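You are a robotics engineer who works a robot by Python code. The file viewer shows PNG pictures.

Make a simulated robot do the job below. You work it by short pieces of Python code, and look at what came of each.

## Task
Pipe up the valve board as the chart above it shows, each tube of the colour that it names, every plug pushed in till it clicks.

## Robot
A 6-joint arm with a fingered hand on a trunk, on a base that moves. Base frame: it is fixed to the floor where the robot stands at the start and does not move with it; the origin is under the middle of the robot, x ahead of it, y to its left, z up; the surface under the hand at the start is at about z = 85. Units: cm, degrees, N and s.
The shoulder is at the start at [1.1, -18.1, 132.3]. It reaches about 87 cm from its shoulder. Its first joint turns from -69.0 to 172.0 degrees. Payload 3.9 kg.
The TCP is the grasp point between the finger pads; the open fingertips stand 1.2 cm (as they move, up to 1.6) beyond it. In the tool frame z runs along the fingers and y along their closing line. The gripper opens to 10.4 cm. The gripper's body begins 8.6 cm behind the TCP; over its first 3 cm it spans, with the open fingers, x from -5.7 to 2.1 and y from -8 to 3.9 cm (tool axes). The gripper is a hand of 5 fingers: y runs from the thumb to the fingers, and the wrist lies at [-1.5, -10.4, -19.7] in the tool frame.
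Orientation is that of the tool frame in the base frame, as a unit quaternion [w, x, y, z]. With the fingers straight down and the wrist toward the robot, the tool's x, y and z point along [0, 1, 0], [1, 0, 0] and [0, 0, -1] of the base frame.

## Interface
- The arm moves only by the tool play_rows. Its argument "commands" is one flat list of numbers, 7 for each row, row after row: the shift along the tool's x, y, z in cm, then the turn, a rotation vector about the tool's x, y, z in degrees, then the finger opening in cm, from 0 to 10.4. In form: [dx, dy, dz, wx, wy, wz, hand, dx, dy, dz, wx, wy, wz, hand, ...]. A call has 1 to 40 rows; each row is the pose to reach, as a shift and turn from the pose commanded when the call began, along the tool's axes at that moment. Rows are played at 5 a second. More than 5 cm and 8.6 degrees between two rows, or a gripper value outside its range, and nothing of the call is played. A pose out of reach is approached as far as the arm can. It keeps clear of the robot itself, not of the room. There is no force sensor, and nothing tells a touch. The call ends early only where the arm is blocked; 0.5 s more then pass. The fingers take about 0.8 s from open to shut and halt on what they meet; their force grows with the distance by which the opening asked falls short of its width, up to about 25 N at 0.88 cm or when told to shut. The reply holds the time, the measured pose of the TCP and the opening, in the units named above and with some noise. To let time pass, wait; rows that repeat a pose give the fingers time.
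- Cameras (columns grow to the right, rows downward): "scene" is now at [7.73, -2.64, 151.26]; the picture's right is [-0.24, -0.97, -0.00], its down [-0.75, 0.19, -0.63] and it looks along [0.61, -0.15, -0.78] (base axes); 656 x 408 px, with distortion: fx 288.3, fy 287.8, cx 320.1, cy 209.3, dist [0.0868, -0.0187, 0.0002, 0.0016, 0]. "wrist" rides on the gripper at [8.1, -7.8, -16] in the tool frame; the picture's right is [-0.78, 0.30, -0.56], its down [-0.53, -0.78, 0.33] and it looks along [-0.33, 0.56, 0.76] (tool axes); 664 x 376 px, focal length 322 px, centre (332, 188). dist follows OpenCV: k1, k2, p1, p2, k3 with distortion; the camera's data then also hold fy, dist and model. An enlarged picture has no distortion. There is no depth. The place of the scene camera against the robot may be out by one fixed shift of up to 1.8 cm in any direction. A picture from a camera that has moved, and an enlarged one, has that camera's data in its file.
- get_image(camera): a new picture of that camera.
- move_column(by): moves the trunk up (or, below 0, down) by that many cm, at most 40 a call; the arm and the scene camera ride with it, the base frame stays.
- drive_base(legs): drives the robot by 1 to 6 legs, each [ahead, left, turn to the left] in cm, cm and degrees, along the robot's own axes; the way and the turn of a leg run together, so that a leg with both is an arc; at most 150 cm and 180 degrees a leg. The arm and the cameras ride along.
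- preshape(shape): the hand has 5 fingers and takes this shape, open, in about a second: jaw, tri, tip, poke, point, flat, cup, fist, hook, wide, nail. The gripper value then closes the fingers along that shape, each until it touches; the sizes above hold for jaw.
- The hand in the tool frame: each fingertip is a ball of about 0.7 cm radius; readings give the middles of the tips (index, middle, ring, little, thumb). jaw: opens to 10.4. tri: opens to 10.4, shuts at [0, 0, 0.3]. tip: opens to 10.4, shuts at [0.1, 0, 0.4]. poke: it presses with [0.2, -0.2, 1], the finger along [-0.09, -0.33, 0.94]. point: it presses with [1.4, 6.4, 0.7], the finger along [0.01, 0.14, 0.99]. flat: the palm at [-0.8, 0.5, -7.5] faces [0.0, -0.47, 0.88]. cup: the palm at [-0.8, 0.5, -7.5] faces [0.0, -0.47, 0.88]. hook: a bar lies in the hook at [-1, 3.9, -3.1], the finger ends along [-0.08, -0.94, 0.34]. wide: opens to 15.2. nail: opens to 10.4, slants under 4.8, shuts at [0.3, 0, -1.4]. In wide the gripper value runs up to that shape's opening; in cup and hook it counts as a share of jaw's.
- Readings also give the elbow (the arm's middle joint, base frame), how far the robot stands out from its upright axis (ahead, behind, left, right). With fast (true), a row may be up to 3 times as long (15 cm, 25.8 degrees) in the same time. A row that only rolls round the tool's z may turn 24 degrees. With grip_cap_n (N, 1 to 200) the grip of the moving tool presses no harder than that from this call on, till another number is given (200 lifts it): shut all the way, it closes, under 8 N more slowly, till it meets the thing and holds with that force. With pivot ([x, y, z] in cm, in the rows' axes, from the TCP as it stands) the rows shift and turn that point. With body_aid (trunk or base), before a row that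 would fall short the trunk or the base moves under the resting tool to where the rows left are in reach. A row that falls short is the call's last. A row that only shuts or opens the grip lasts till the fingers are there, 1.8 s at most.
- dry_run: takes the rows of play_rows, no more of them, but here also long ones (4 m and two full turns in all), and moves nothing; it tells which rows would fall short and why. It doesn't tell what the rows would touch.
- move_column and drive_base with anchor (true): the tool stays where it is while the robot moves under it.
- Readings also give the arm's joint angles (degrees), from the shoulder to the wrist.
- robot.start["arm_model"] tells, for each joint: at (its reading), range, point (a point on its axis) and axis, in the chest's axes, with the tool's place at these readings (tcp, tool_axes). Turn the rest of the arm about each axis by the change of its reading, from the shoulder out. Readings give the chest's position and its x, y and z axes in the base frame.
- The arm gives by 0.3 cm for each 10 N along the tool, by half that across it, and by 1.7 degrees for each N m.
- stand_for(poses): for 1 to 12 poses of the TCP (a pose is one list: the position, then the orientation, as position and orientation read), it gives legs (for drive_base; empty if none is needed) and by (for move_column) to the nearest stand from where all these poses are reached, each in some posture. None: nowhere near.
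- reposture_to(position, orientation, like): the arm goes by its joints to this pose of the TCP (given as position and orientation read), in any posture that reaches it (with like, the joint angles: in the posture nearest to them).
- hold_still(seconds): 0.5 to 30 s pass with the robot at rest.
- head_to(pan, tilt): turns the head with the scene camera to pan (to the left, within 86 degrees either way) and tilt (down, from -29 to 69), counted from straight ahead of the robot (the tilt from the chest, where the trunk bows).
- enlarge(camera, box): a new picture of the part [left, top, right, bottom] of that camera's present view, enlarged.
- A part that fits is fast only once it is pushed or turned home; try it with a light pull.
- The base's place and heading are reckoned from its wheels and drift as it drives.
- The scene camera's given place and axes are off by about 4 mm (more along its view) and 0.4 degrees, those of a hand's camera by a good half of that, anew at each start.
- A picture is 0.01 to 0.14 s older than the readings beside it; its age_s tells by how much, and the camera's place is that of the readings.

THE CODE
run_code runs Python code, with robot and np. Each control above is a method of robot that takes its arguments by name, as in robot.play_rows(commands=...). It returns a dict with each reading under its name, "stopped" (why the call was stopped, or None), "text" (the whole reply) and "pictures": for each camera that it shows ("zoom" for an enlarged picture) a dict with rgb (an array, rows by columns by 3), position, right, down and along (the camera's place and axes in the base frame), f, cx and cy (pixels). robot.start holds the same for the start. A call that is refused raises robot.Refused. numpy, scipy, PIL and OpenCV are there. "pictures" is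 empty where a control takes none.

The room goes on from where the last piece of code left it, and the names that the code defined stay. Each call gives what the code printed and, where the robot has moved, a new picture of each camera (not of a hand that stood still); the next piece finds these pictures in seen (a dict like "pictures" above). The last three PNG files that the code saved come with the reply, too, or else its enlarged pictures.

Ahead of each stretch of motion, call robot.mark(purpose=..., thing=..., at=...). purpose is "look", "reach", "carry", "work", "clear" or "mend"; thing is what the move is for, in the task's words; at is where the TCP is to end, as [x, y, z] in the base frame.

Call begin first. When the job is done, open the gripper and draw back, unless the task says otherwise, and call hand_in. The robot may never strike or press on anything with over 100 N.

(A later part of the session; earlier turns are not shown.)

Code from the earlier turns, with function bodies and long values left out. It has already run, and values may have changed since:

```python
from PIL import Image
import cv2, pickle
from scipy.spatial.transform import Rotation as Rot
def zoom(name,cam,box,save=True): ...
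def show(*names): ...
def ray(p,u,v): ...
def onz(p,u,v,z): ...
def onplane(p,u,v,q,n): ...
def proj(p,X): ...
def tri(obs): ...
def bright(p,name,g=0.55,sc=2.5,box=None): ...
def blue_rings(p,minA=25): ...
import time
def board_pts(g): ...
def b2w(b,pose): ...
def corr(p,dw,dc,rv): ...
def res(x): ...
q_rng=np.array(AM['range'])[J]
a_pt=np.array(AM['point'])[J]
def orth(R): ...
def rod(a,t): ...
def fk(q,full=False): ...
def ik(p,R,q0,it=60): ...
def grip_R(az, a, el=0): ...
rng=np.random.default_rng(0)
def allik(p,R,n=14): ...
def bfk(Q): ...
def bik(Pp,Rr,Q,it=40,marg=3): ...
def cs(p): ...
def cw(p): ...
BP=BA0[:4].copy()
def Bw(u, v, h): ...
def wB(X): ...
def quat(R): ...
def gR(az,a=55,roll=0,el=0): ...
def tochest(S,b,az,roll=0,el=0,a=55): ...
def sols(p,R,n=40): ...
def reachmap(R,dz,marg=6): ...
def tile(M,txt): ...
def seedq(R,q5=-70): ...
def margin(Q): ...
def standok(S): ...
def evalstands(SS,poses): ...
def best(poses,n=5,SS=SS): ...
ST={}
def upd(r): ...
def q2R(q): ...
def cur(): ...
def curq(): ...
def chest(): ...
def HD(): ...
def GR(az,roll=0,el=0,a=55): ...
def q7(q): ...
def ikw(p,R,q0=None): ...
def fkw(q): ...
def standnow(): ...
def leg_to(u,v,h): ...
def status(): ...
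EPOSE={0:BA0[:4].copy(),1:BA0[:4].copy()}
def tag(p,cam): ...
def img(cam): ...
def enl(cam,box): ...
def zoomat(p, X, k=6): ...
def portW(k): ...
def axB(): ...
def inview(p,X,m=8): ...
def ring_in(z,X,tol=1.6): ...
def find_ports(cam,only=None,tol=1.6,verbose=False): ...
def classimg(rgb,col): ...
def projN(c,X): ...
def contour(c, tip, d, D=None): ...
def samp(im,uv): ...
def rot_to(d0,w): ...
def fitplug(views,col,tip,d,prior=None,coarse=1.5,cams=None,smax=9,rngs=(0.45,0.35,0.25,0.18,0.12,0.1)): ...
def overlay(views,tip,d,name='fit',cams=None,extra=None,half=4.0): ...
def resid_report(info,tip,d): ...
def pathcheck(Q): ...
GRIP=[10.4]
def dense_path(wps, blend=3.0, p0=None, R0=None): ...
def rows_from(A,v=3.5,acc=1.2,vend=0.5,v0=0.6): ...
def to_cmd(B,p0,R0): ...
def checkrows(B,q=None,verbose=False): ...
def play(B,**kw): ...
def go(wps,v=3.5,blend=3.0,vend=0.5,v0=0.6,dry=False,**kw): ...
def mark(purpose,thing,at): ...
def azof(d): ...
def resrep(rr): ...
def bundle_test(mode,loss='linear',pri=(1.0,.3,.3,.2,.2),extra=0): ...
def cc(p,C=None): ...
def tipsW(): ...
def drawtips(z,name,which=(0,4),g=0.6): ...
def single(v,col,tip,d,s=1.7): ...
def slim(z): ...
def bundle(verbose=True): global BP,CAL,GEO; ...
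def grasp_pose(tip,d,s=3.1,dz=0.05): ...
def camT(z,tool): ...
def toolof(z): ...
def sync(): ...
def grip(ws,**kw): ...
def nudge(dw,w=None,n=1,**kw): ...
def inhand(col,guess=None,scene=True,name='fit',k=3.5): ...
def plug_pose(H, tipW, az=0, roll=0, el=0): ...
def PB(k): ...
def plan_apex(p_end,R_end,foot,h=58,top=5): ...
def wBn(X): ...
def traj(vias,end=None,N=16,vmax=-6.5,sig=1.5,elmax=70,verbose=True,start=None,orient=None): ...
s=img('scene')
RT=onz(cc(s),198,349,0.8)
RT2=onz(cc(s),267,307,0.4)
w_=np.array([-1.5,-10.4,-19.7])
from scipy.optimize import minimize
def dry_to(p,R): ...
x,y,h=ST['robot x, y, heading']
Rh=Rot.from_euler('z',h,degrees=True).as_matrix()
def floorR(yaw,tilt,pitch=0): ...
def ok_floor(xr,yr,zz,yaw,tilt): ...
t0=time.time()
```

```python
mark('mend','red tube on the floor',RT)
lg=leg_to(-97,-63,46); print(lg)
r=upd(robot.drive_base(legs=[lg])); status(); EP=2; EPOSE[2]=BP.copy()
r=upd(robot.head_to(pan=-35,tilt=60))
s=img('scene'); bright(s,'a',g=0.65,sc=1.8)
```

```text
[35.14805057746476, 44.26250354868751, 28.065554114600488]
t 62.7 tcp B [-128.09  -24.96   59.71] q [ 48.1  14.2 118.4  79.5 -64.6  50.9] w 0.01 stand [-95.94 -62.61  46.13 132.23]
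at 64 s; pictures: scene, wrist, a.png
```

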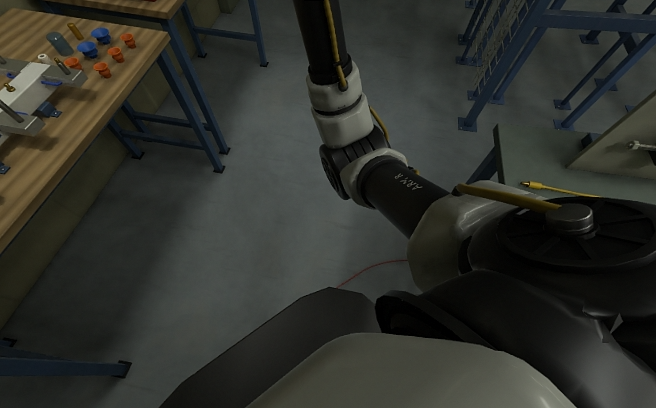

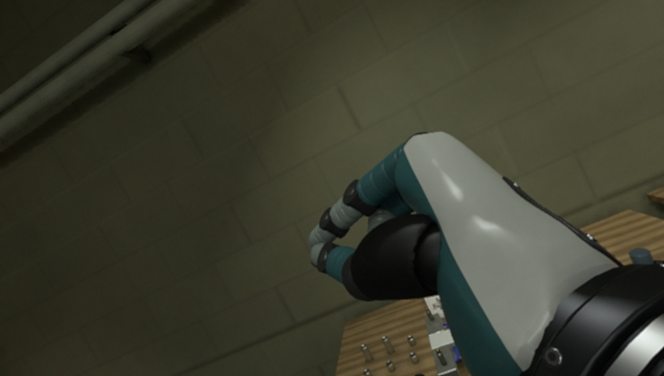

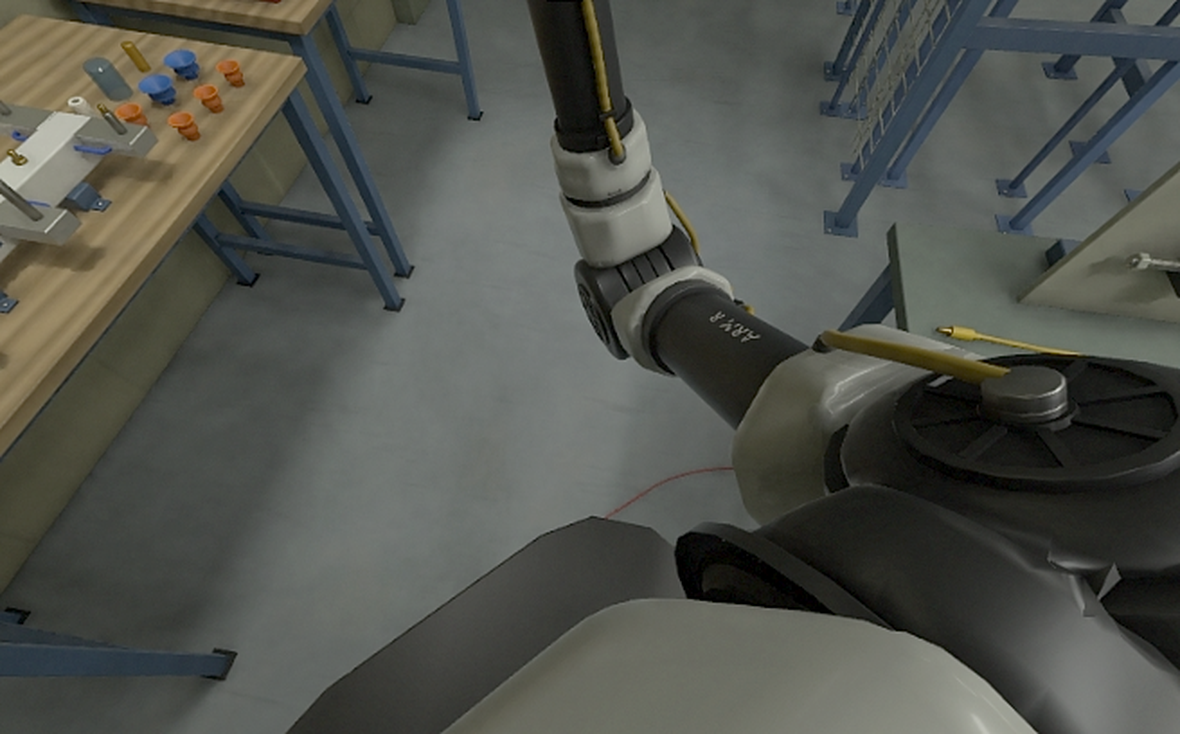

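```python
x,y,h=ST['robot x, y, heading']; Rh=Rot.from_euler('z',h,degrees=True).as_matrix()
dR=RT-RT2; dR[2]=0; dR/=np.linalg.norm(dR); Gf=RT-3*dR; print('plug rel',Rh.T@(Gf-[x,y,0]),np.degrees(np.arctan2(dR[1],dR[0]))-h)
pre=np.r_[Gf[:2],66]; Rp=Rh@floorR(-2,10); c,C=chest()
for q in sols(C.T@(pre-c),C.T@Rp): print(q.round(0))
q,e=ikw(pre,Rp); print(q,e)
pathcheck([curq()*(1-s)+q*s for s in np.linspace(0,1,7)])
```

```text
plug rel [ 34.06 -20.34   0.8 ] 87.420617942808
[ -9.  -4.  81.  -5. -45.   3.]
[ -8.94  -3.54  81.33  -5.15 -45.15   3.25] 0.003925547051433817
[ 48  14 118  80 -65  51] tcp [-128.  -25.   60.] minh 54.2 maxv -14.3 elbow [-97. -25.  28.]
[ 39  11 112  65 -61  43] tcp [-132.  -18.   48.] minh 43.5 maxv -9.4 elbow [-96. -28.  24.]
[ 29   8 106  51 -58  35] tcp [-133.  -12.   34.] minh 31.1 maxv -4.6 elbow [-95. -32.  20.]
[ 20   5 100  37 -55  27] tcp [-131.  -11.   18.] minh 16.9 maxv -3.2 elbow [-92. -37.  17.]
[ 10   2  94  23 -52  19] tcp [-125.  -12.    3.] minh 2.5 maxv -5.1 elbow [-90. -42.  15.]
[  1  -1  88   9 -48  11] tcp [-117.  -17.  -10.] minh -10.6 maxv -9.8 elbow [-87. -47.  14.]
[ -9  -4  81  -5 -45   3] tcp [-106.  -24.  -19.] minh -20.3 maxv -16.9 elbow [-84. -52.  14.]
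at 64 s; pictures: none, as the robot has not moved
```

```python
pre=np.array([x,y,0])+Rh@np.array([36,-25,62]); q,e=ikw(pre,Rp); print(q,e)
r=upd(robot.reposture_to(position=list(map(float,pre)),orientation=quat(Rp),like=q7(q))); status()
r=upd(robot.move_column(by=-25)); print(r['text'])
```

```text
[ -1.75   2.55  66.     2.37 -36.99   1.05] 0.009664524930132914
t 68.7 tcp B [-104.48  -19.63  -23.18] q [ -1.7   2.4  66.2   2.1 -37.5   1.5] w 0.01 stand [-95.94 -62.61  46.13 132.11]
clock: 70.4
position: [31.16, 79.83, 52.71]
orientation: [-0.027, 0.287, 0.954, -0.084]
grip_width: 0.01
shape: tip
fingertips: [[0.49, 0.37, 0.43], [-0.95, -0.19, -5.88], [-2.54, -0.35, -6.61], [-3.65, -0.56, -7.0], [0.01, -0.38, 0.3]]
joint angles: [-1.7, 2.5, 0.0, 69.8, 1.9, -38.7, 1.8]
elbow: [9.03, 54.21, 89.25]
out of reach, approached as far as the arm can: row 1 (row 1: the arm would meet the robot's body; short by 15.5 cm and 0.0 degrees)
trunk travel left (down, up): [-33.0, 12.8]
robot x, y, heading: [-8.88, 61.9, 58.8]
stands out: [41.6, 32.3, 29.4, 31.6]
chest position: [-9.69, 60.46, 122.42]
chest axes: [[0.5192, 0.8535, -0.0444], [-0.8543, 0.5198, 0.0021], [0.0249, 0.0368, 0.999]]
head pan, tilt: [-35.0, 60.0]
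at 70 s; pictures: scene, wrist
```

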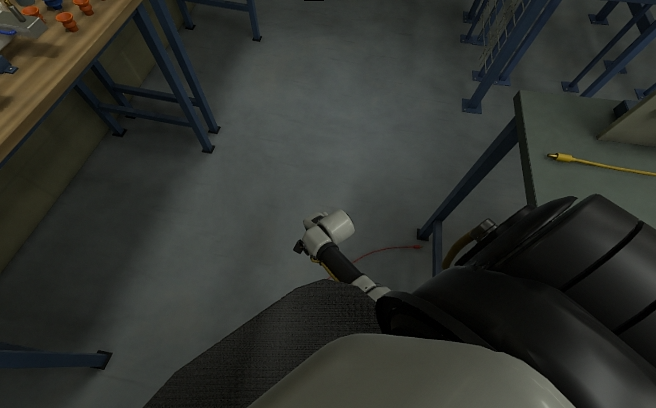

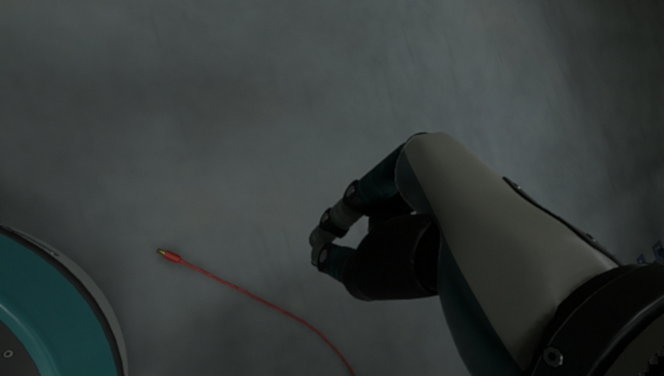

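```python
r=upd(robot.drive_base(legs=[[0,12,0]],anchor=True)); status()
r=upd(robot.move_column(by=-33)); print(r['text'])
```

```text
t 73.5 tcp B [-104.45  -19.42  -32.65] q [  2.1  16.6  62.2  23.7 -36.4  -9.7] w 0.01 stand [-104.69  -71.17   45.83  122.48]
clock: 78.2
position: [31.47, 79.7, 19.48]
orientation: [-0.026, 0.287, 0.954, -0.083]
grip_width: 0.01
shape: tip
fingertips: [[0.49, 0.37, 0.43], [-0.95, -0.19, -5.88], [-2.54, -0.35, -6.61], [-3.65, -0.56, -7.0], [0.01, -0.38, 0.3]]
joint angles: [2.2, 24.5, 0.0, 94.0, 20.7, -38.0, 5.9]
elbow: [9.25, 53.95, 56.22]
trunk travel left (down, up): [0.0, 45.7]
robot x, y, heading: [-19.14, 68.56, 58.5]
stands out: [41.7, 32.3, 28.5, 43.6]
chest position: [-13.22, 77.56, 85.85]
chest axes: [[0.4447, 0.7329, -0.515], [-0.854, 0.5203, 0.003], [0.2701, 0.4385, 0.8572]]
head pan, tilt: [-35.0, 60.0]
at 78 s; pictures: scene, wrist
```

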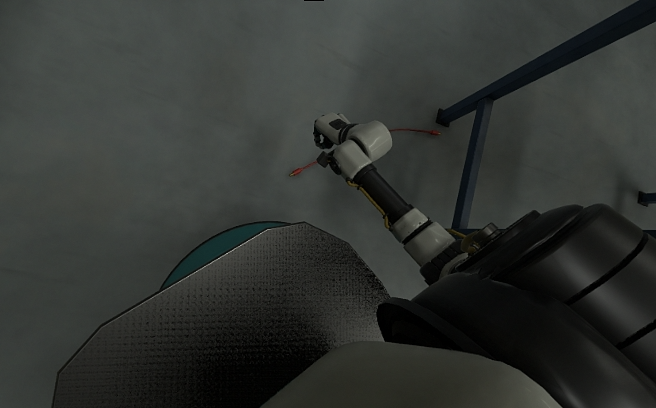

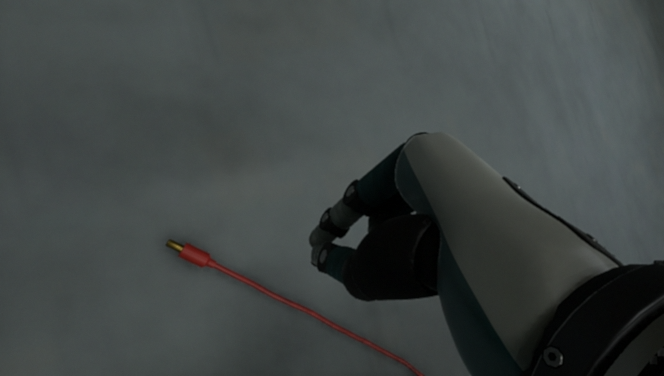

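```python
w=sync(); s=img('scene'); RT=onz(cc(w),166,240,0.77); d=RT-onz(cc(w),215,264,0.77); d/=np.linalg.norm(d)
zw=zoomat(w,RT-2.5*d,5); zs=zoomat(s,RT-2.5*d,6)
tip,d,info=fitplug([zw,zs],'red',RT,d,coarse=2); print(tip,azof(d),d[2],info['n'],info['med']); overlay([zw,zs],tip,d)
x,y,h=ST['robot x, y, heading']; Rh=Rot.from_euler('z',h,degrees=True).as_matrix(); print(Rh.T@(tip-[x,y,0]))
for a in (90,75,65,55):
  for ro in (0,-5,-10):
    R=GR(azof(d),ro,0,a); p=tip-3*d-0.34*R[:,2]; q,e=ikw(p,R,curq()); print(a,ro,q.round(0),round(e,2),R[:,1].round(2))
mark('look','fourth blue tube',cur()[0])
r=upd(robot.head_to(pan=-80,tilt=18)); s=img('scene'); bright(s,'a',g=0.55,sc=2)
```

```text
[23.89 81.62  0.95] 135.7665716299737 0.13059774349427428 [(84, 84), (78, 79)] 0.031
[ 33.62 -29.86   0.95]
90 0 [  35.   19.   17.  141.  -22. -132.] 2.08 [0.52 0.85 0.  ]
90 -5 [  29.   19.   22.  151.  -26. -140.] 2.71 [0.52 0.85 0.09]
90 -10 [  23.   19.   30.  158.  -26. -144.] 3.35 [0.52 0.84 0.17]
75 0 [  35.   21.   18.  131.  -31. -112.] 4.45 [0.52 0.85 0.  ]
75 -5 [  25.   21.   33.  134.  -29. -111.] 4.72 [0.52 0.85 0.09]
75 -10 [  37.   21.    5.  146.  -47. -130.] 5.68 [0.52 0.84 0.17]
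65 0 [  37.   22.   14.  128.  -42. -104.] 6.55 [0.52 0.85 0.  ]
65 -5 [  30.   22.   25.  130.  -41. -103.] 7.09 [0.52 0.85 0.09]
65 -10 [  23.   22.   37.  135.  -35. -105.] 7.02 [0.52 0.84 0.17]
55 0 [ 35.  23.  16. 126. -50. -94.] 9.19 [0.52 0.85 0.  ]
55 -5 [ 30.  23.  25. 128. -50. -94.] 10.06 [0.52 0.85 0.09]
55 -10 [ 25.  23.  31. 135. -51. -98.] 11.27 [0.52 0.84 0.17]
at 80 s; pictures: scene, wrist, fit.png, a.png
```

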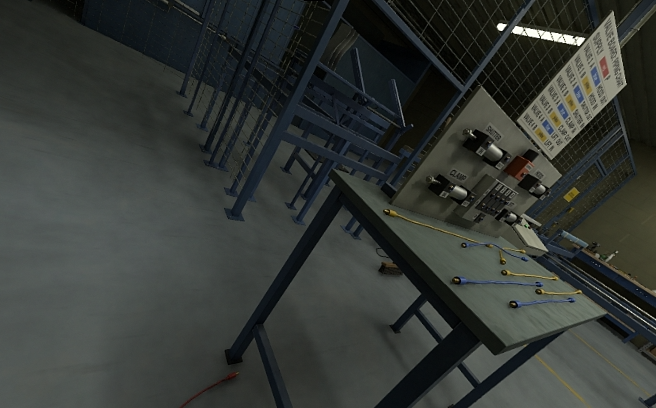

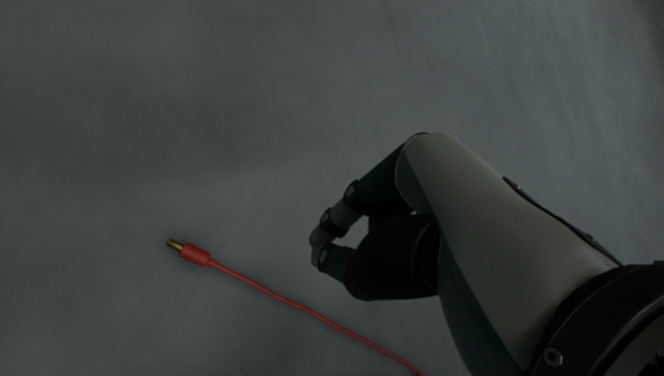

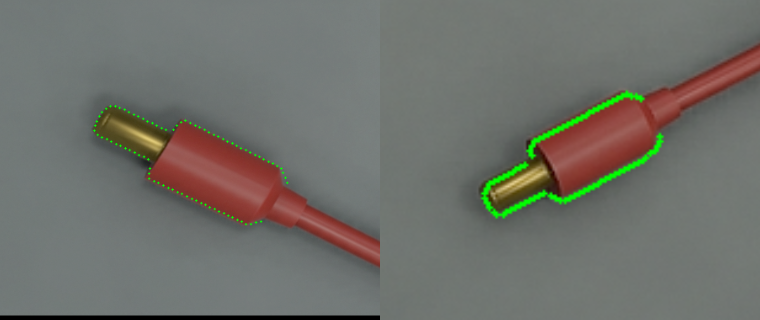

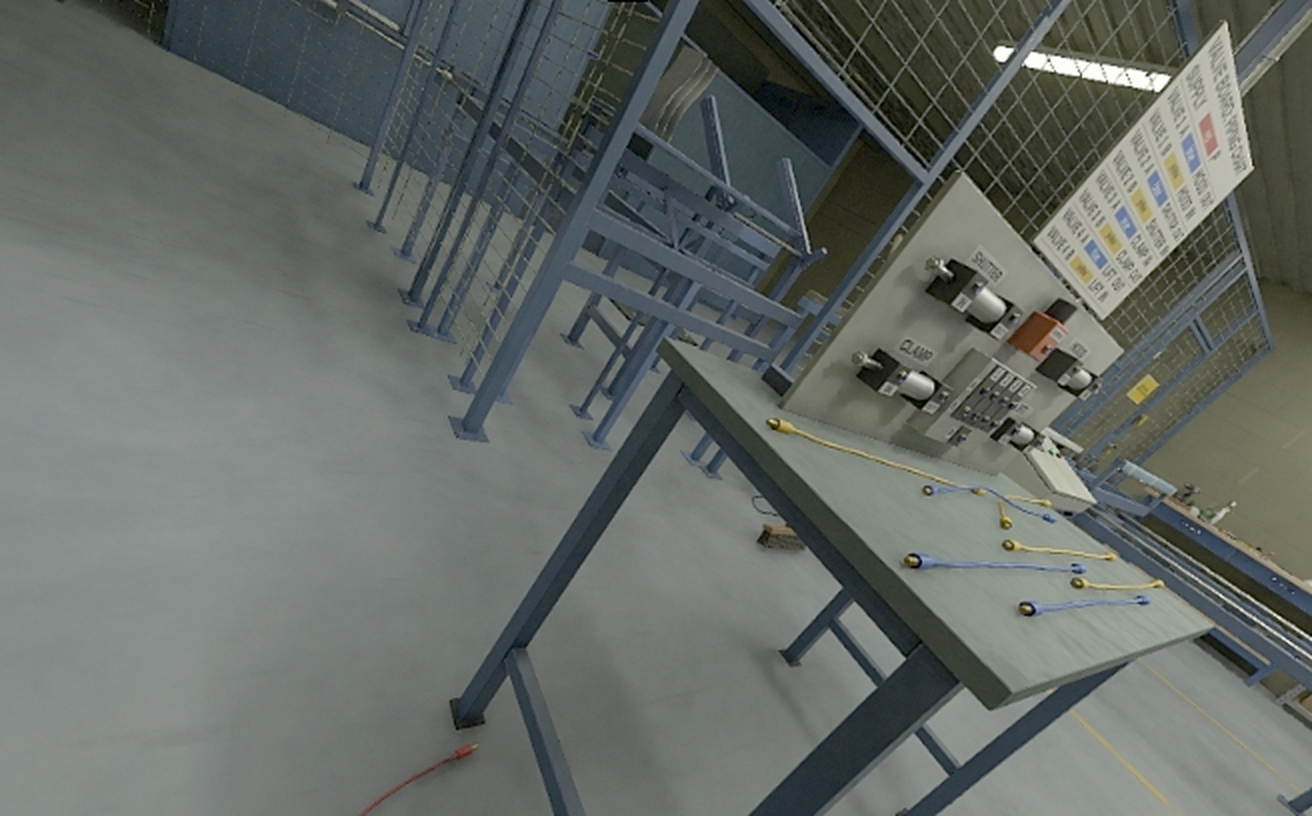

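```python
z=enl('scene',[340,215,450,285]); bright(z,'a',g=0.45,sc=1.2)
z=enl('scene',[240,240,656,408]); bright(z,'b',g=0.55,sc=1.5)
z=enl('scene',[440,215,600,315]); bright(z,'c',g=0.6,sc=1.2)
```

```text
at 80 s; pictures: a.png, b.png, c.png
```

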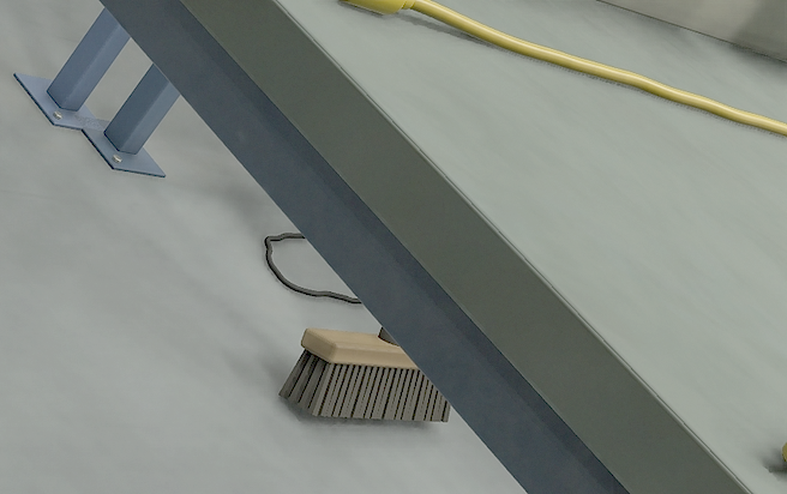

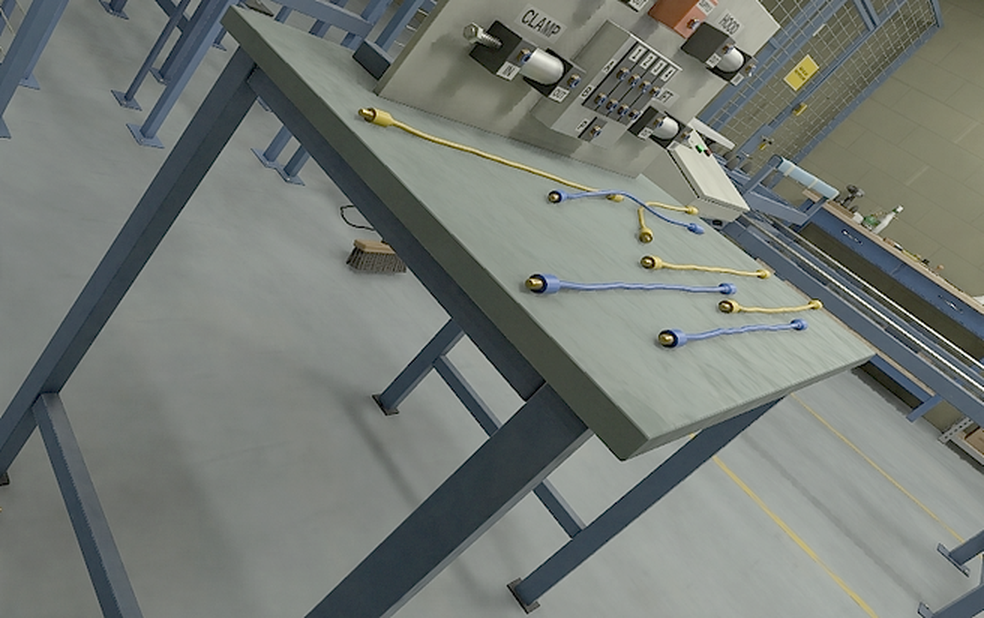

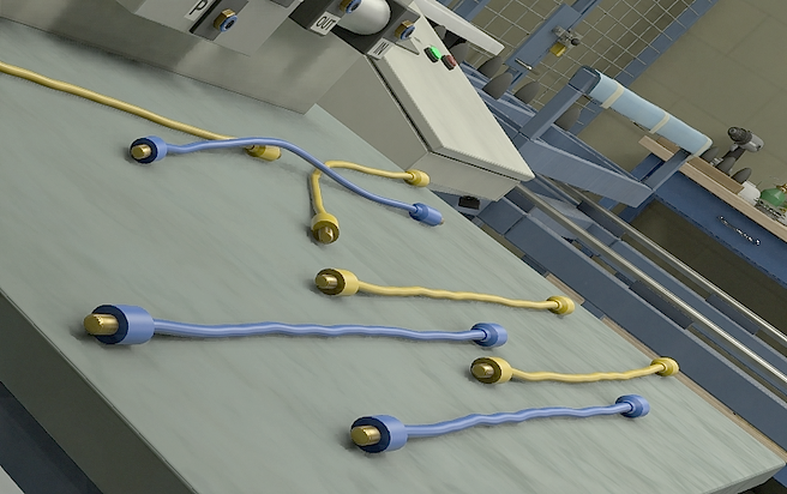

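```python
px,tip,d,info=single(zw,'red',np.array([*tip[:2],0.77]),np.r_[d[:2],0]/np.linalg.norm(d[:2])); print(tip,azof(d),info['n'],info['med'])
FT,FD=tip.copy(),d.copy()
def dry_path(wps):
    B=rows_from(dense_path(wps,1.5),v=2.5); p0,R0=cur()
    return robot.dry_run(commands=[float(x) for x in to_cmd(B,p0,R0).ravel()])['text'].split('fingertips at')[0].replace('\n',' | ')
c,C=chest(); print('shoulder',Rh.T@(c+C@a_pt[1]-[x,y,0]))
for dx,dy in [(0,-4),(0,-6),(2,-4),(2,-7),(0,-9),(-2,-9)]:
    for a,ro in [(90,3),(97,3),(90,8)]:
        R=GR(azof(d),ro,0,a); p=tip-3*d-0.34*R[:,2]-Rh@[dx,dy,0]; q,e=ikw(p,R,np.array([15,18,45,40,-20,-20.]))
        wr=Rh.T@(p+R@w_-[x,y,0]); print(dx,dy,a,ro,q.round(0),round(e,2),'wrist r',np.hypot(*wr[:2]).round(1),dry_path([(p+[0,0,8],R),(p,R)])[:150] if e<0.3 else '')
```

```text
[23.83 81.65  0.77] 135.13155718238963 [(89, 89)] 0.006
shoulder [ 14.35 -18.03  83.86]
0 -4 90 3 [ 28.  13.  35. 106. -10. -98.] 0.02 wrist r 38.7 would fall short: row 7, 8, 9, 10, 11 (row 7: the arm would meet the robot's body; short by 1.5 cm and 0.0 degrees; another posture of the arm reaches
0 -4 97 3 [ 31.   3.  23.  16.  12. -17.] 0.02 wrist r 36.8 would fall short: row 6, 7, 8, 9, 10, 11 (row 6: the arm would meet the robot's body; short by 2.0 cm and 2.0 degrees; another posture of the arm reac
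0 -4 90 8 [ 28.   8.  36.  55.  -8. -50.] 0.01 wrist r 39.9 would fall short: row 7, 8, 9, 10, 11 (row 7: the arm would meet the robot's body; short by 1.5 cm and 0.0 degrees; another posture of the arm reaches
0 -6 90 3 [ 26.   9.  40.  85.  -6. -79.] 0.02 wrist r 37.2 would fall short: row 6, 7, 8, 9, 10, 11 (row 6: the arm would meet the robot's body; short by 1.2 cm and 1.0 degrees; another posture of the arm reac
0 -6 97 3 [ 27.   3.  33.  36.   6. -38.] 0.17 wrist r 35.4 would fall short: row 5, 6, 7, 8, 9, 10, 11 (row 5: the arm would meet the robot's body; short by 0.8 cm and 1.0 degrees; another posture of the arm r
0 -6 90 8 [ 27.   5.  37.  42.  -6. -39.] 0.01 wrist r 38.4 would fall short: row 6, 7, 8, 9, 10, 11 (row 6: the arm would meet the robot's body; short by 1.2 cm and 0.0 degrees; no clear posture reaches the la
2 -4 90 3 [ 25.  13.  38. 107. -10. -98.] 0.02 wrist r 37.5 would fall short: row 7, 8, 9, 10, 11 (row 7: the arm would meet the robot's body; short by 1.1 cm and 0.0 degrees; another posture of the arm reaches
2 -4 97 3 [ 26.   4.  29.  18.  11. -19.] 0.01 wrist r 35.6 would fall short: row 6, 7, 8, 9, 10, 11 (row 6: the arm would meet the robot's body; short by 1.8 cm and 1.0 degrees; another posture of the arm reac
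2 -4 90 8 [ 25.   8.  40.  54.  -8. -48.] 0.02 wrist r 38.6 would fall short: row 7, 8, 9, 10, 11 (row 7: the arm would meet the robot's body; short by 1.1 cm and 0.0 degrees; no clear posture reaches the last 
2 -7 90 3 [ 22.   8.  44.  80.  -5. -74.] 0.01 wrist r 35.1 would fall short: row 6, 7, 8, 9, 10, 11, 12 (row 6: the arm would meet the robot's body; short by 0.4 cm and 0.0 degrees; no clear posture reaches th
2 -7 97 3 [ 23.   2.  38.  42.   6. -44.] 0.33 wrist r 33.3 
2 -7 90 8 [ 24.   4.  40.  36.  -5. -33.] 0.01 wrist r 36.3 would fall short: row 6, 7, 8, 9, 10, 11, 12 (row 6: the arm would meet the robot's body; short by 0.4 cm and 0.0 degrees; no clear posture reaches th
0 -9 90 3 [ 24.   4.  42.  63.  -3. -60.] 0.01 wrist r 34.9 would fall short: row 6, 7, 8, 9, 10, 11, 12 (row 6: the arm would meet the robot's body; short by 2.0 cm and 1.0 degrees; no clear posture reaches th
0 -9 97 3 [ 27.   1.  35.  46.   7. -49.] 0.61 wrist r 33.2 
0 -9 90 8 [ 27.   1.  35.  20.  -2. -19.] 0.02 wrist r 36.2 would fall short: row 6, 7, 8, 9, 10, 11, 12 (row 6: the arm would meet the robot's body; short by 2.0 cm and 0.0 degrees; no clear posture reaches th
-2 -9 90 3 [ 28.   4.  38.  64.  -3. -61.] 0.02 wrist r 36.4 would fall short: row 6, 7, 8, 9, 10, 11, 12 (row 6: the arm would meet the robot's body; short by 2.1 cm and 1.0 degrees; another posture of the arm 
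-2 -9 97 3 [ 32.   0.  28.  40.   8. -43.] 0.52 wrist r 34.7 
-2 -9 90 8 [ 31.   1.  31.  23.  -2. -22.] 0.01 wrist r 37.7 would fall short: row 6, 7, 8, 9, 10, 11, 12 (row 6: the arm would meet the robot's body; short by 2.1 cm and 0.0 degrees; another posture of the arm
at 80 s; pictures: scene, wrist
```

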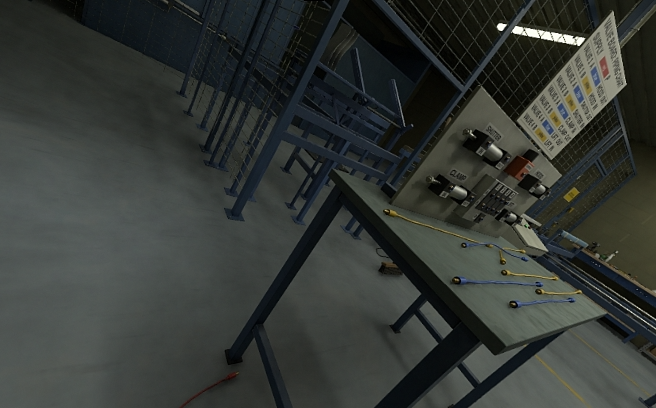

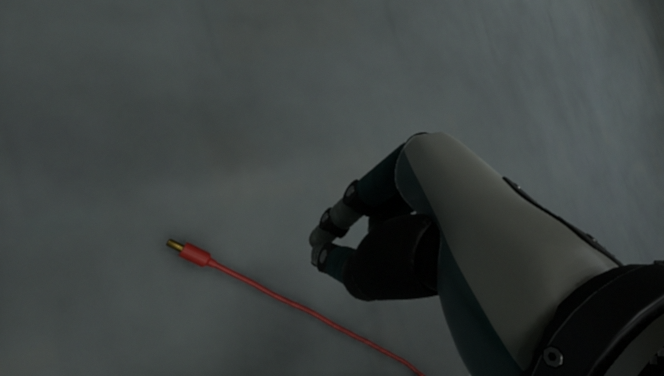

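```python
def dry_ok(p,R):
    t=dry_path([(p+[0,0,8],R),(p,R)]); return ('would fall short' not in t), t
good=[]
for yaw in (0,-15,-30):
    for ro in (4,):
        R=Rh@floorR(yaw,ro); line=[]
        for xr in (28,31,34,37):
            row=''
            for yr in (-24,-27,-30,-33,-36):
                p=np.array([x,y,0])+Rh@[xr,yr,1.05]; q,e=ikw(p,R,np.array([15,18,45,40,-20,-20.]))
                if e>0.1 or q[2]<22: row+='.'; continue
                ok,t=dry_ok(p,R); row+='O' if ok else ('b' if 'body' in t else 's')
                if ok: good.append((yaw,ro,xr,yr,q.round(0)))
            line.append(f'{xr}:{row}')
        print(yaw,ro,line)
for g in good: print(g)
```

```text
0 4 ['28:bbO..', '31:bbO..', '34:bbb..', '37:bb...']
-15 4 ['28:b.b..', '31:b.b..', '34:.....', '37:..b..']
-30 4 ['28:bb...', '31:.....', '34:.....', '37:.....']
(0, 4, 28, -30, array([  21.,   15.,   39.,  115.,  -12., -105.]))
(0, 4, 31, -30, array([ 25.,  14.,  37., 106., -11., -97.]))
at 80 s; pictures: scene, wrist
```

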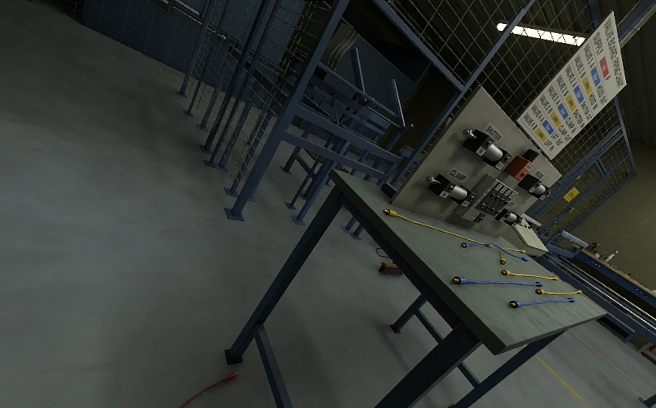

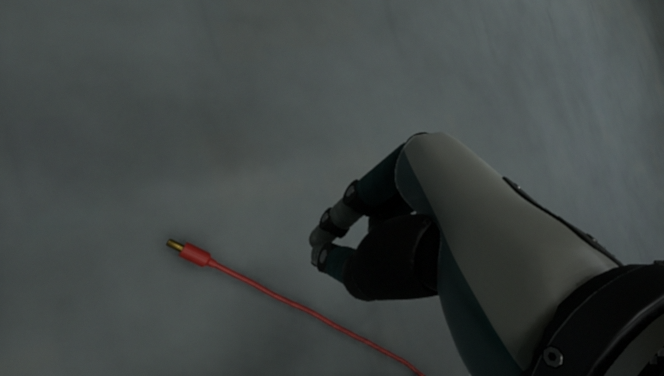

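```python
for yaw in (0,12):
    for ro in (3,):
        R=Rh@floorR(yaw,ro); print('yaw',yaw,'yr -27..-33')
        for xr in (23,25,27,29,31,33):
            row=''
            for yr in (-27,-28,-29,-30,-31,-32,-33):
                p=np.array([x,y,0])+Rh@[xr,yr,0.8]; q,e=ikw(p,R,np.array([15,18,45,40,-20,-20.]))
                if e>0.3: row+='.'; continue
                ok,t=dry_ok(p,R); row+='O' if ok else ('b' if 'body' in t else 's')
            print(xr,row)
print(Rh.T@(FT-3*FD-[x,y,0]), azof(FD)-standnow()[2])
```

```text
yaw 0 yr -27..-33
23 bbbOOb.
25 bbOOOO.
27 bbOOOb.
29 bbbbb..
31 bbbbb..
33 bbbb...
yaw 12 yr -27..-33
23 bOOO...
25 OOOO...
27 OOOO...
29 OOOb...
31 OOb....
33 Ob.....
[ 33.58 -32.8    0.77] 89.29711129699012
at 80 s; pictures: scene, wrist
```

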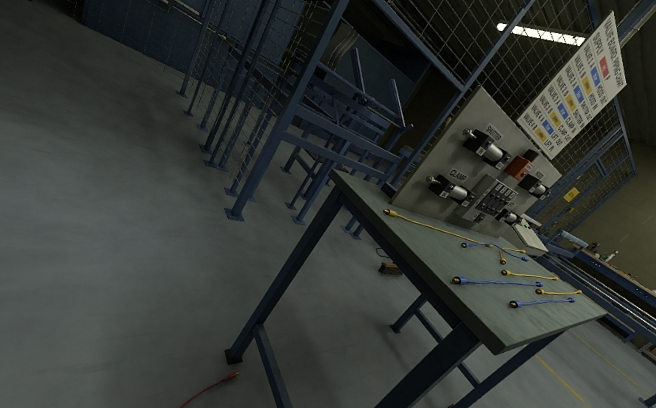

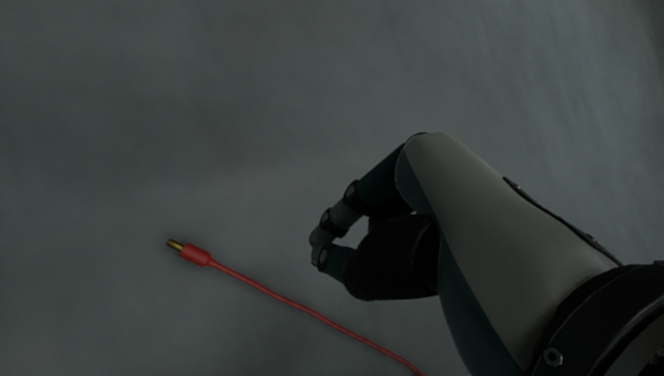

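```python
G=FT-3.0*FD; mark('mend','red tube on the floor',G)
hb=azof(FD)-102; ctr=G-Rot.from_euler('z',hb+HD(),degrees=True).apply([26.5,-28.5,0]); b=wB(ctr); lg=leg_to(b[0],b[1],hb); print(b,lg)
r=upd(robot.drive_base(legs=[lg])); r=upd(robot.head_to(pan=-45,tilt=60))
r=upd(robot.preshape(shape='tri')); GRIP[0]=10.4; print(r['text'])
w=sync(); x,y,h=ST['robot x, y, heading']; Rh=Rot.from_euler('z',h,degrees=True).as_matrix(); print(Rh.T@(G-[x,y,0]))
zw=zoomat(w,G,3); px,tip,d,info=single(zw,'red',FT,FD); print(tip,azof(d),info['n'],info['med']); overlay([zw],tip,d)
```

```text
[-115.3   -62.01  -84.38] [13.843267660365598, 2.380584175445313, -12.702888703009883]
clock: 83.9
position: [38.97, 80.48, 19.51]
orientation: [-0.035, 0.389, 0.917, -0.08]
grip_width: 9.42
shape: tri
fingertips: [[0.88, 5.5, 0.35], [-0.92, 4.91, 0.39], [-2.49, -0.69, -5.92], [-3.62, -0.83, -6.34], [-0.01, -5.39, 0.25]]
joint angles: [2.3, 24.4, 0.0, 93.7, 20.7, -37.9, 5.7]
elbow: [11.82, 60.19, 56.12]
trunk travel left (down, up): [0.0, 45.7]
robot x, y, heading: [-12.5, 80.15, 46.3]
stands out: [43.8, 29.9, 28.9, 43.6]
chest position: [-4.94, 88.17, 85.89]
chest axes: [[0.5934, 0.6184, -0.5152], [-0.7203, 0.6937, 0.003], [0.3592, 0.3693, 0.8571]]
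head pan, tilt: [-45.0, 60.0]
[ 26.78 -28.17   0.77]
[23.68 81.58  0.77] 135.16154595562995 [(97, 97)] 0.01
at 84 s; pictures: scene, wrist, fit.png
```

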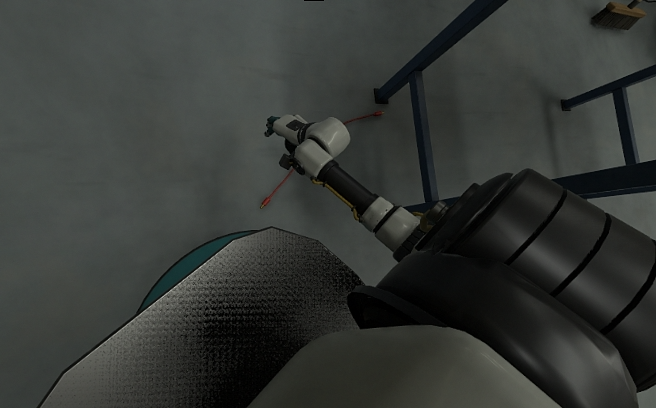

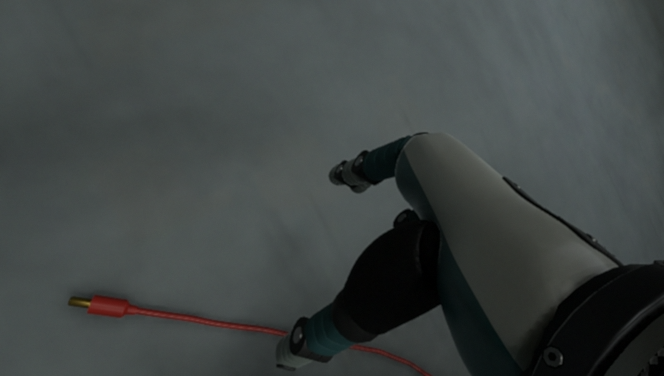

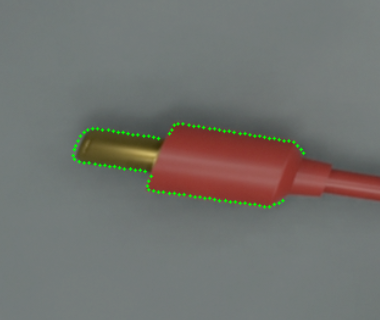

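```python
FT,FD=tip.copy(),d.copy(); Rf=GR(azof(FD),3,0,90); G=FT-3.0*FD; tcp=G-0.33*Rf[:,2]
print(dry_path([(tcp+[0,0,8],Rf,3.6),(tcp+[0,0,-0.2],Rf,3.6)]))
B=rows_from(dense_path([(tcp+[0,0,8],Rf,3.6),(tcp+[0,0,3],Rf,3.6)],3),v=2.5)
r=play(B); print(r['text'])
w=sync(); zw=zoomat(w,G,3); px,tip,d,info=single(zw,'red',FT,FD); print(tip,azof(d),info['n'],info['med'])
zs=zoomat(img('scene'),G,6); t3,d3,info=fitplug([zw,zs],'red',tip,d); print(t3,azof(d3),d3[2],info['n'],info['med']); overlay([zw,zs],t3,d3)
```

```text
every row is in reach | 
11 rows; err uvh [ 0.06 -0.05 -0.02] ang 0.04 w 3.62 tcp [-105.84  -24.44  -81.07]
clock: 87.3
position: [26.19, 79.93, 4.08]
orientation: [-0.007, 0.277, 0.961, -0.025]
grip_width: 3.62
shape: tri
fingertips: [[0.92, 2.38, 0.35], [-0.92, 2.5, 0.44], [-2.49, -0.75, -5.54], [-3.62, -0.8, -6.17], [0.0, -2.55, 0.37]]
joint angles: [9.6, 12.4, 0.0, 60.3, 74.6, -14.0, -73.7]
elbow: [9.23, 66.83, 52.74]
joints allow a turn about the tool's z of: [0.0, -70.0]
trunk travel left (down, up): [0.0, 45.7]
robot x, y, heading: [-12.5, 80.15, 46.3]
stands out: [34.7, 29.9, 28.9, 36.7]
chest position: [-4.98, 88.19, 85.89]
chest axes: [[0.5937, 0.6184, -0.515], [-0.7203, 0.6937, 0.0026], [0.3588, 0.3694, 0.8572]]
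head pan, tilt: [-45.0, 60.0]
[23.71 81.55  0.77] 135.3855001665335 [(80, 80)] 0.005
[23.95 81.54  0.45] 135.41197286021398 0.008755478977655932 [(80, 80), (67, 84)] 0.011
at 87 s; pictures: scene, wrist, fit.png
```

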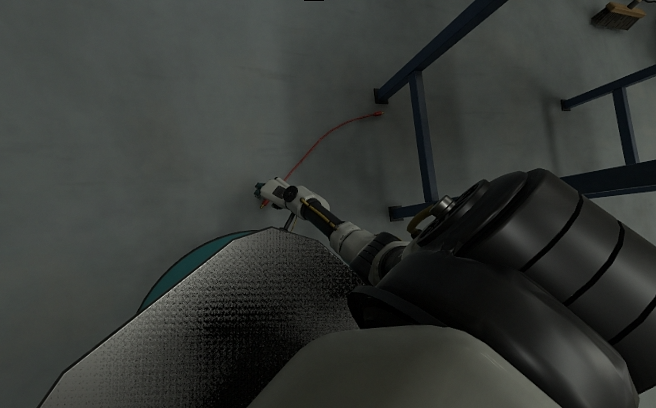

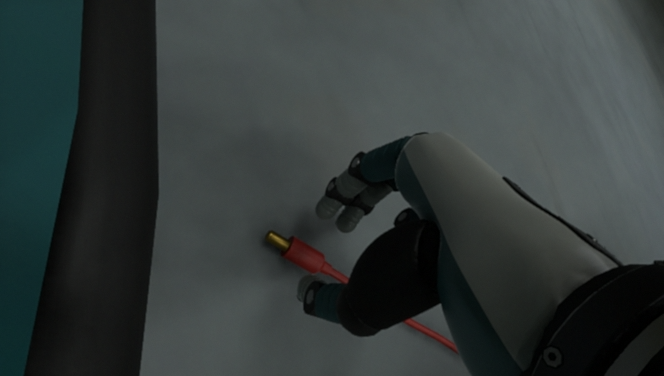

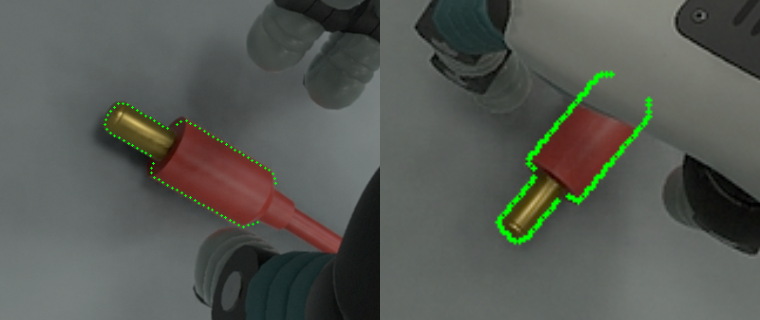

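```python
FT,FD=tip.copy(),d.copy(); Rf=GR(azof(FD),2.5,0,90); G=FT-3.0*FD; tcp=G-0.36*Rf[:,2]
B=rows_from(dense_path([(tcp,Rf,3.6)],0),v=1.2,vend=0.3); r=play(B); print(ST['fingertips'],tipsW()[[0,1,4],2],curq())
w=sync(); p,R=cur(); print(p-tcp); zw=zoomat(w,p,3); px,tip,d,info=single(zw,'red',FT,FD); print(tip,azof(d),info['n'],R.T@(tip-3*d-p)); drawtips(zw,'a',(0,1,4),0.5)
```

```text
3 rows; err uvh [-0.24  0.18  0.17] ang 0.26 w 3.58 tcp [-106.11  -24.17  -83.85]
[[0.95, 2.3, 0.33], [-0.85, 2.44, 0.43], [-2.49, -0.75, -5.54], [-3.62, -0.8, -6.17], [0.0, -2.55, 0.37]] [0.87 0.77 1.04] [  20.    15.1   38.7  116.4  -19.  -116.3]
[0.02 0.29 0.08]
[23.67 81.71  0.77] 135.43776425011305 [(79, 79)] [-0.01 -0.14  0.45]
at 88 s; pictures: scene, wrist, a.png
```

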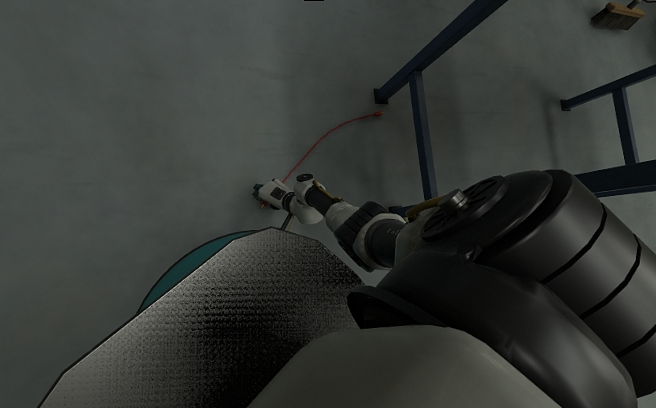

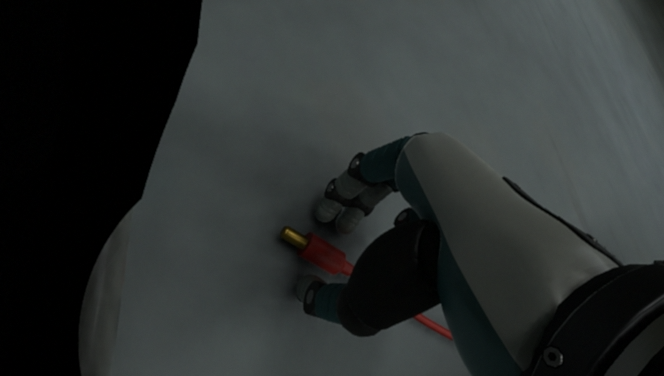

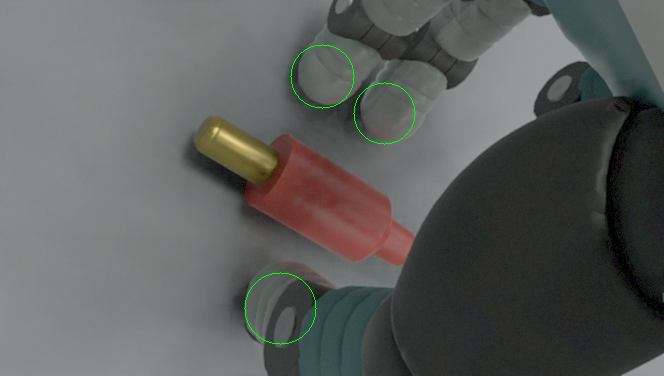

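```python
def snap(k=4):
    w=img('wrist'); z=enl('wrist',[255,195,255+664/k,195+376/k]); return z
def strip(zs_,name='a',g=0.55,sc=0.6):
    T=[cv2.resize((255*(z['rgb']/255.)**g).astype(np.uint8),None,fx=sc,fy=sc,interpolation=cv2.INTER_AREA) for z in zs_]
    for t in T:
        for gx in range(0,t.shape[1],50): t[::4,gx]=(0,255,255)
        for gy in range(0,t.shape[0],50): t[gy,::4]=(0,255,255)
    Image.fromarray(np.hstack(T)).save(name+'.png')
r=grip([0],grip_cap_n=5); Z=[snap()]; print(ST['grip_width'],ST['clock'])
nudge([0,0,2.4],n=3); Z.append(snap()); print(ST['grip_width'],ST['clock'])
r=upd(robot.hold_still(seconds=5)); Z.append(snap()); print(ST['grip_width'],ST['fingertips'],ST['clock'])
strip(Z)
```

```text
1.03 90.2
0.97 91.5
0.97 [[0.93, 1.17, 0.53], [-0.99, 1.11, 0.39], [-2.53, -0.6, -6.35], [-3.68, -0.64, -7.0], [-0.01, -1.59, 0.34]] 96.5
at 96 s; pictures: scene, wrist, a.png
```

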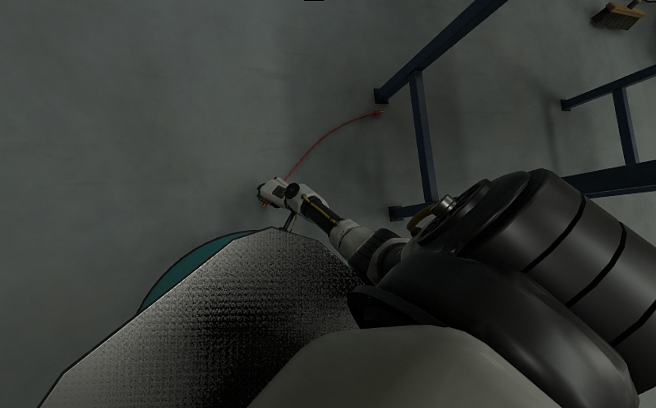

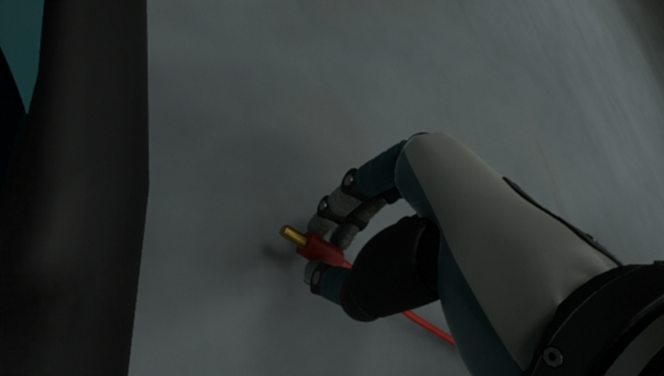

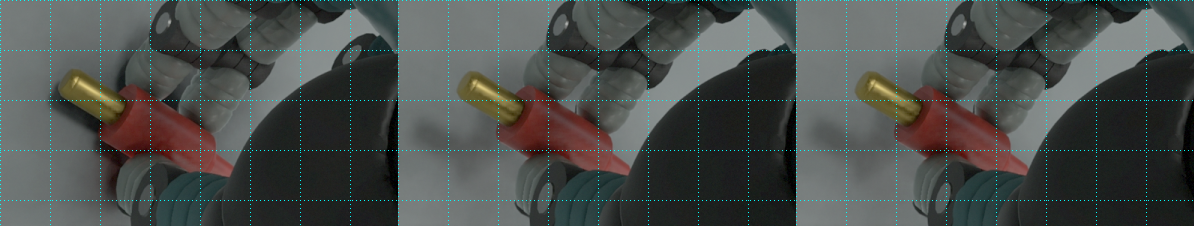

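```python
mark('mend','red tube back to the bench',Bw(-12,-16,1))
p,R=cur(); tgt=np.array([x,y,0])+Rh@[33,-35,22]
print(dry_path([(p+[0,0,7],R),(tgt,R)]))
r=play(rows_from(dense_path([(p+[0,0,7],R),(tgt,R)],4),v=2.5)); Z=[snap()]
r=upd(robot.move_column(by=40)); status(); print([l for l in r['text'].split('\n') if 'reach' in l or 'short' in l or 'trunk' in l]); Z.append(snap()); strip(Z)
```

```text
every row is in reach | 
11 rows; err uvh [ 0.12 -0.06  0.12] ang 0.21 w 0.89 tcp [-103.56  -15.34  -63.03]
t 105.6 tcp B [-103.45  -15.41  -23.07] q [-10.1  19.8  76.6  38.  -34.6 -27.8] w 0.0 stand [-114.54  -62.14   33.63  129.6 ]
['trunk travel left (down, up): [-40.0, 5.7]']
at 106 s; pictures: scene, wrist, a.png
```

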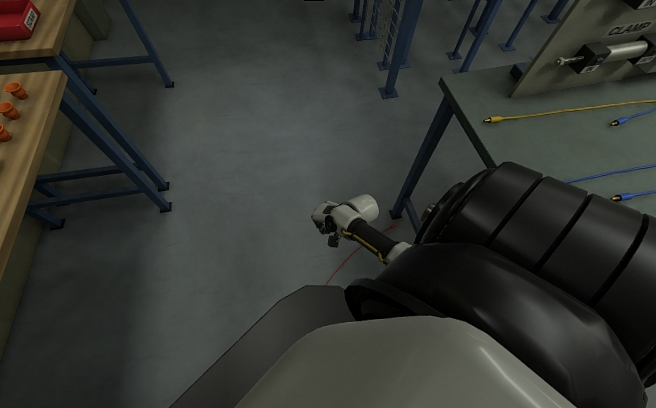

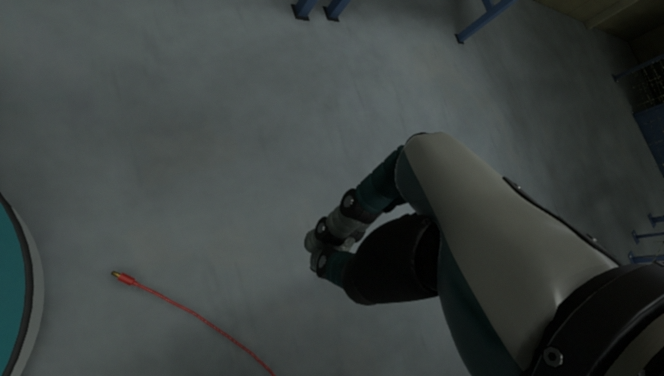

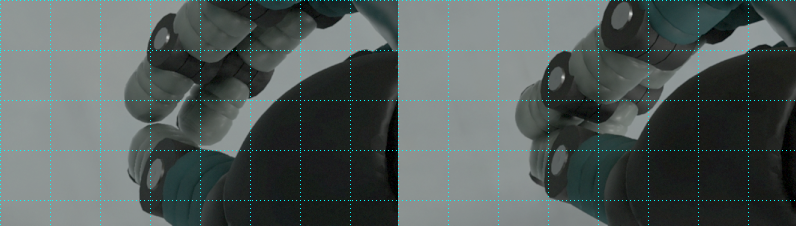

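```python
w=sync(); t0_=onz(cc(w),111,272,0.77); d0_=t0_-onz(cc(w),140,286,0.77); d0_/=np.linalg.norm(d0_); print(t0_,azof(d0_),'was',FT,azof(FD))
mark('mend','red tube on the floor',t0_)
r=upd(robot.move_column(by=-40)); status()
def tablefit(col,tip,d,z,k=3,name=None,azs=(0,-12,12),coarse=2.0):
    w=sync(); zw=zoomat(w,tip-2.5*d,k); bestf=None
    for da in azs:
        dd=Rot.from_euler('z',da,degrees=True).apply(np.r_[d[:2],0]/np.linalg.norm(d[:2]))
        t_,d_,info=fitplug([zw],col,np.r_[tip[:2],z]+2.5*(dd-d)*[1,1,0],dd,prior=lambda t,e:[(t[2]-z)/0.01,e[2]/0.005],coarse=coarse)
        sc_=(np.abs(info['rr'])<0.05).sum()/info['n'][0][1]
        if bestf is None or sc_>bestf[0]: bestf=(sc_,t_,d_)
        if sc_>0.8: break
    print('plug',wB(bestf[1]),'az',round(azof(bestf[2]),1),'score',round(bestf[0],2))
    if name: overlay([zw],bestf[1],bestf[2],name)
    return bestf[1],bestf[2],bestf[0]
FT,FD,_=tablefit('red',t0_,d0_,0.77,name='fit')
x,y,h=ST['robot x, y, heading']; Rh=Rot.from_euler('z',h,degrees=True).as_matrix(); print(Rh.T@(FT-3*FD-[x,y,0]), azof(FD)-standnow()[2]-90)
```

```text
[24.52 84.75  0.77] 133.71570144726257 was [23.71 81.55  0.77] 135.3855001665335
t 113.8 tcp B [-103.56  -15.24  -62.96] q [ -8.9  29.3 102.7  31.2 -27.3  -9.1] w 0.0 stand [-114.54  -62.14   33.63   86.05]
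plug [-111.04  -24.97  -84.38] az 134.0 score 0.86
[ 29.55 -26.45   0.77] 10.3611086763309
at 114 s; pictures: scene, wrist, fit.png
```

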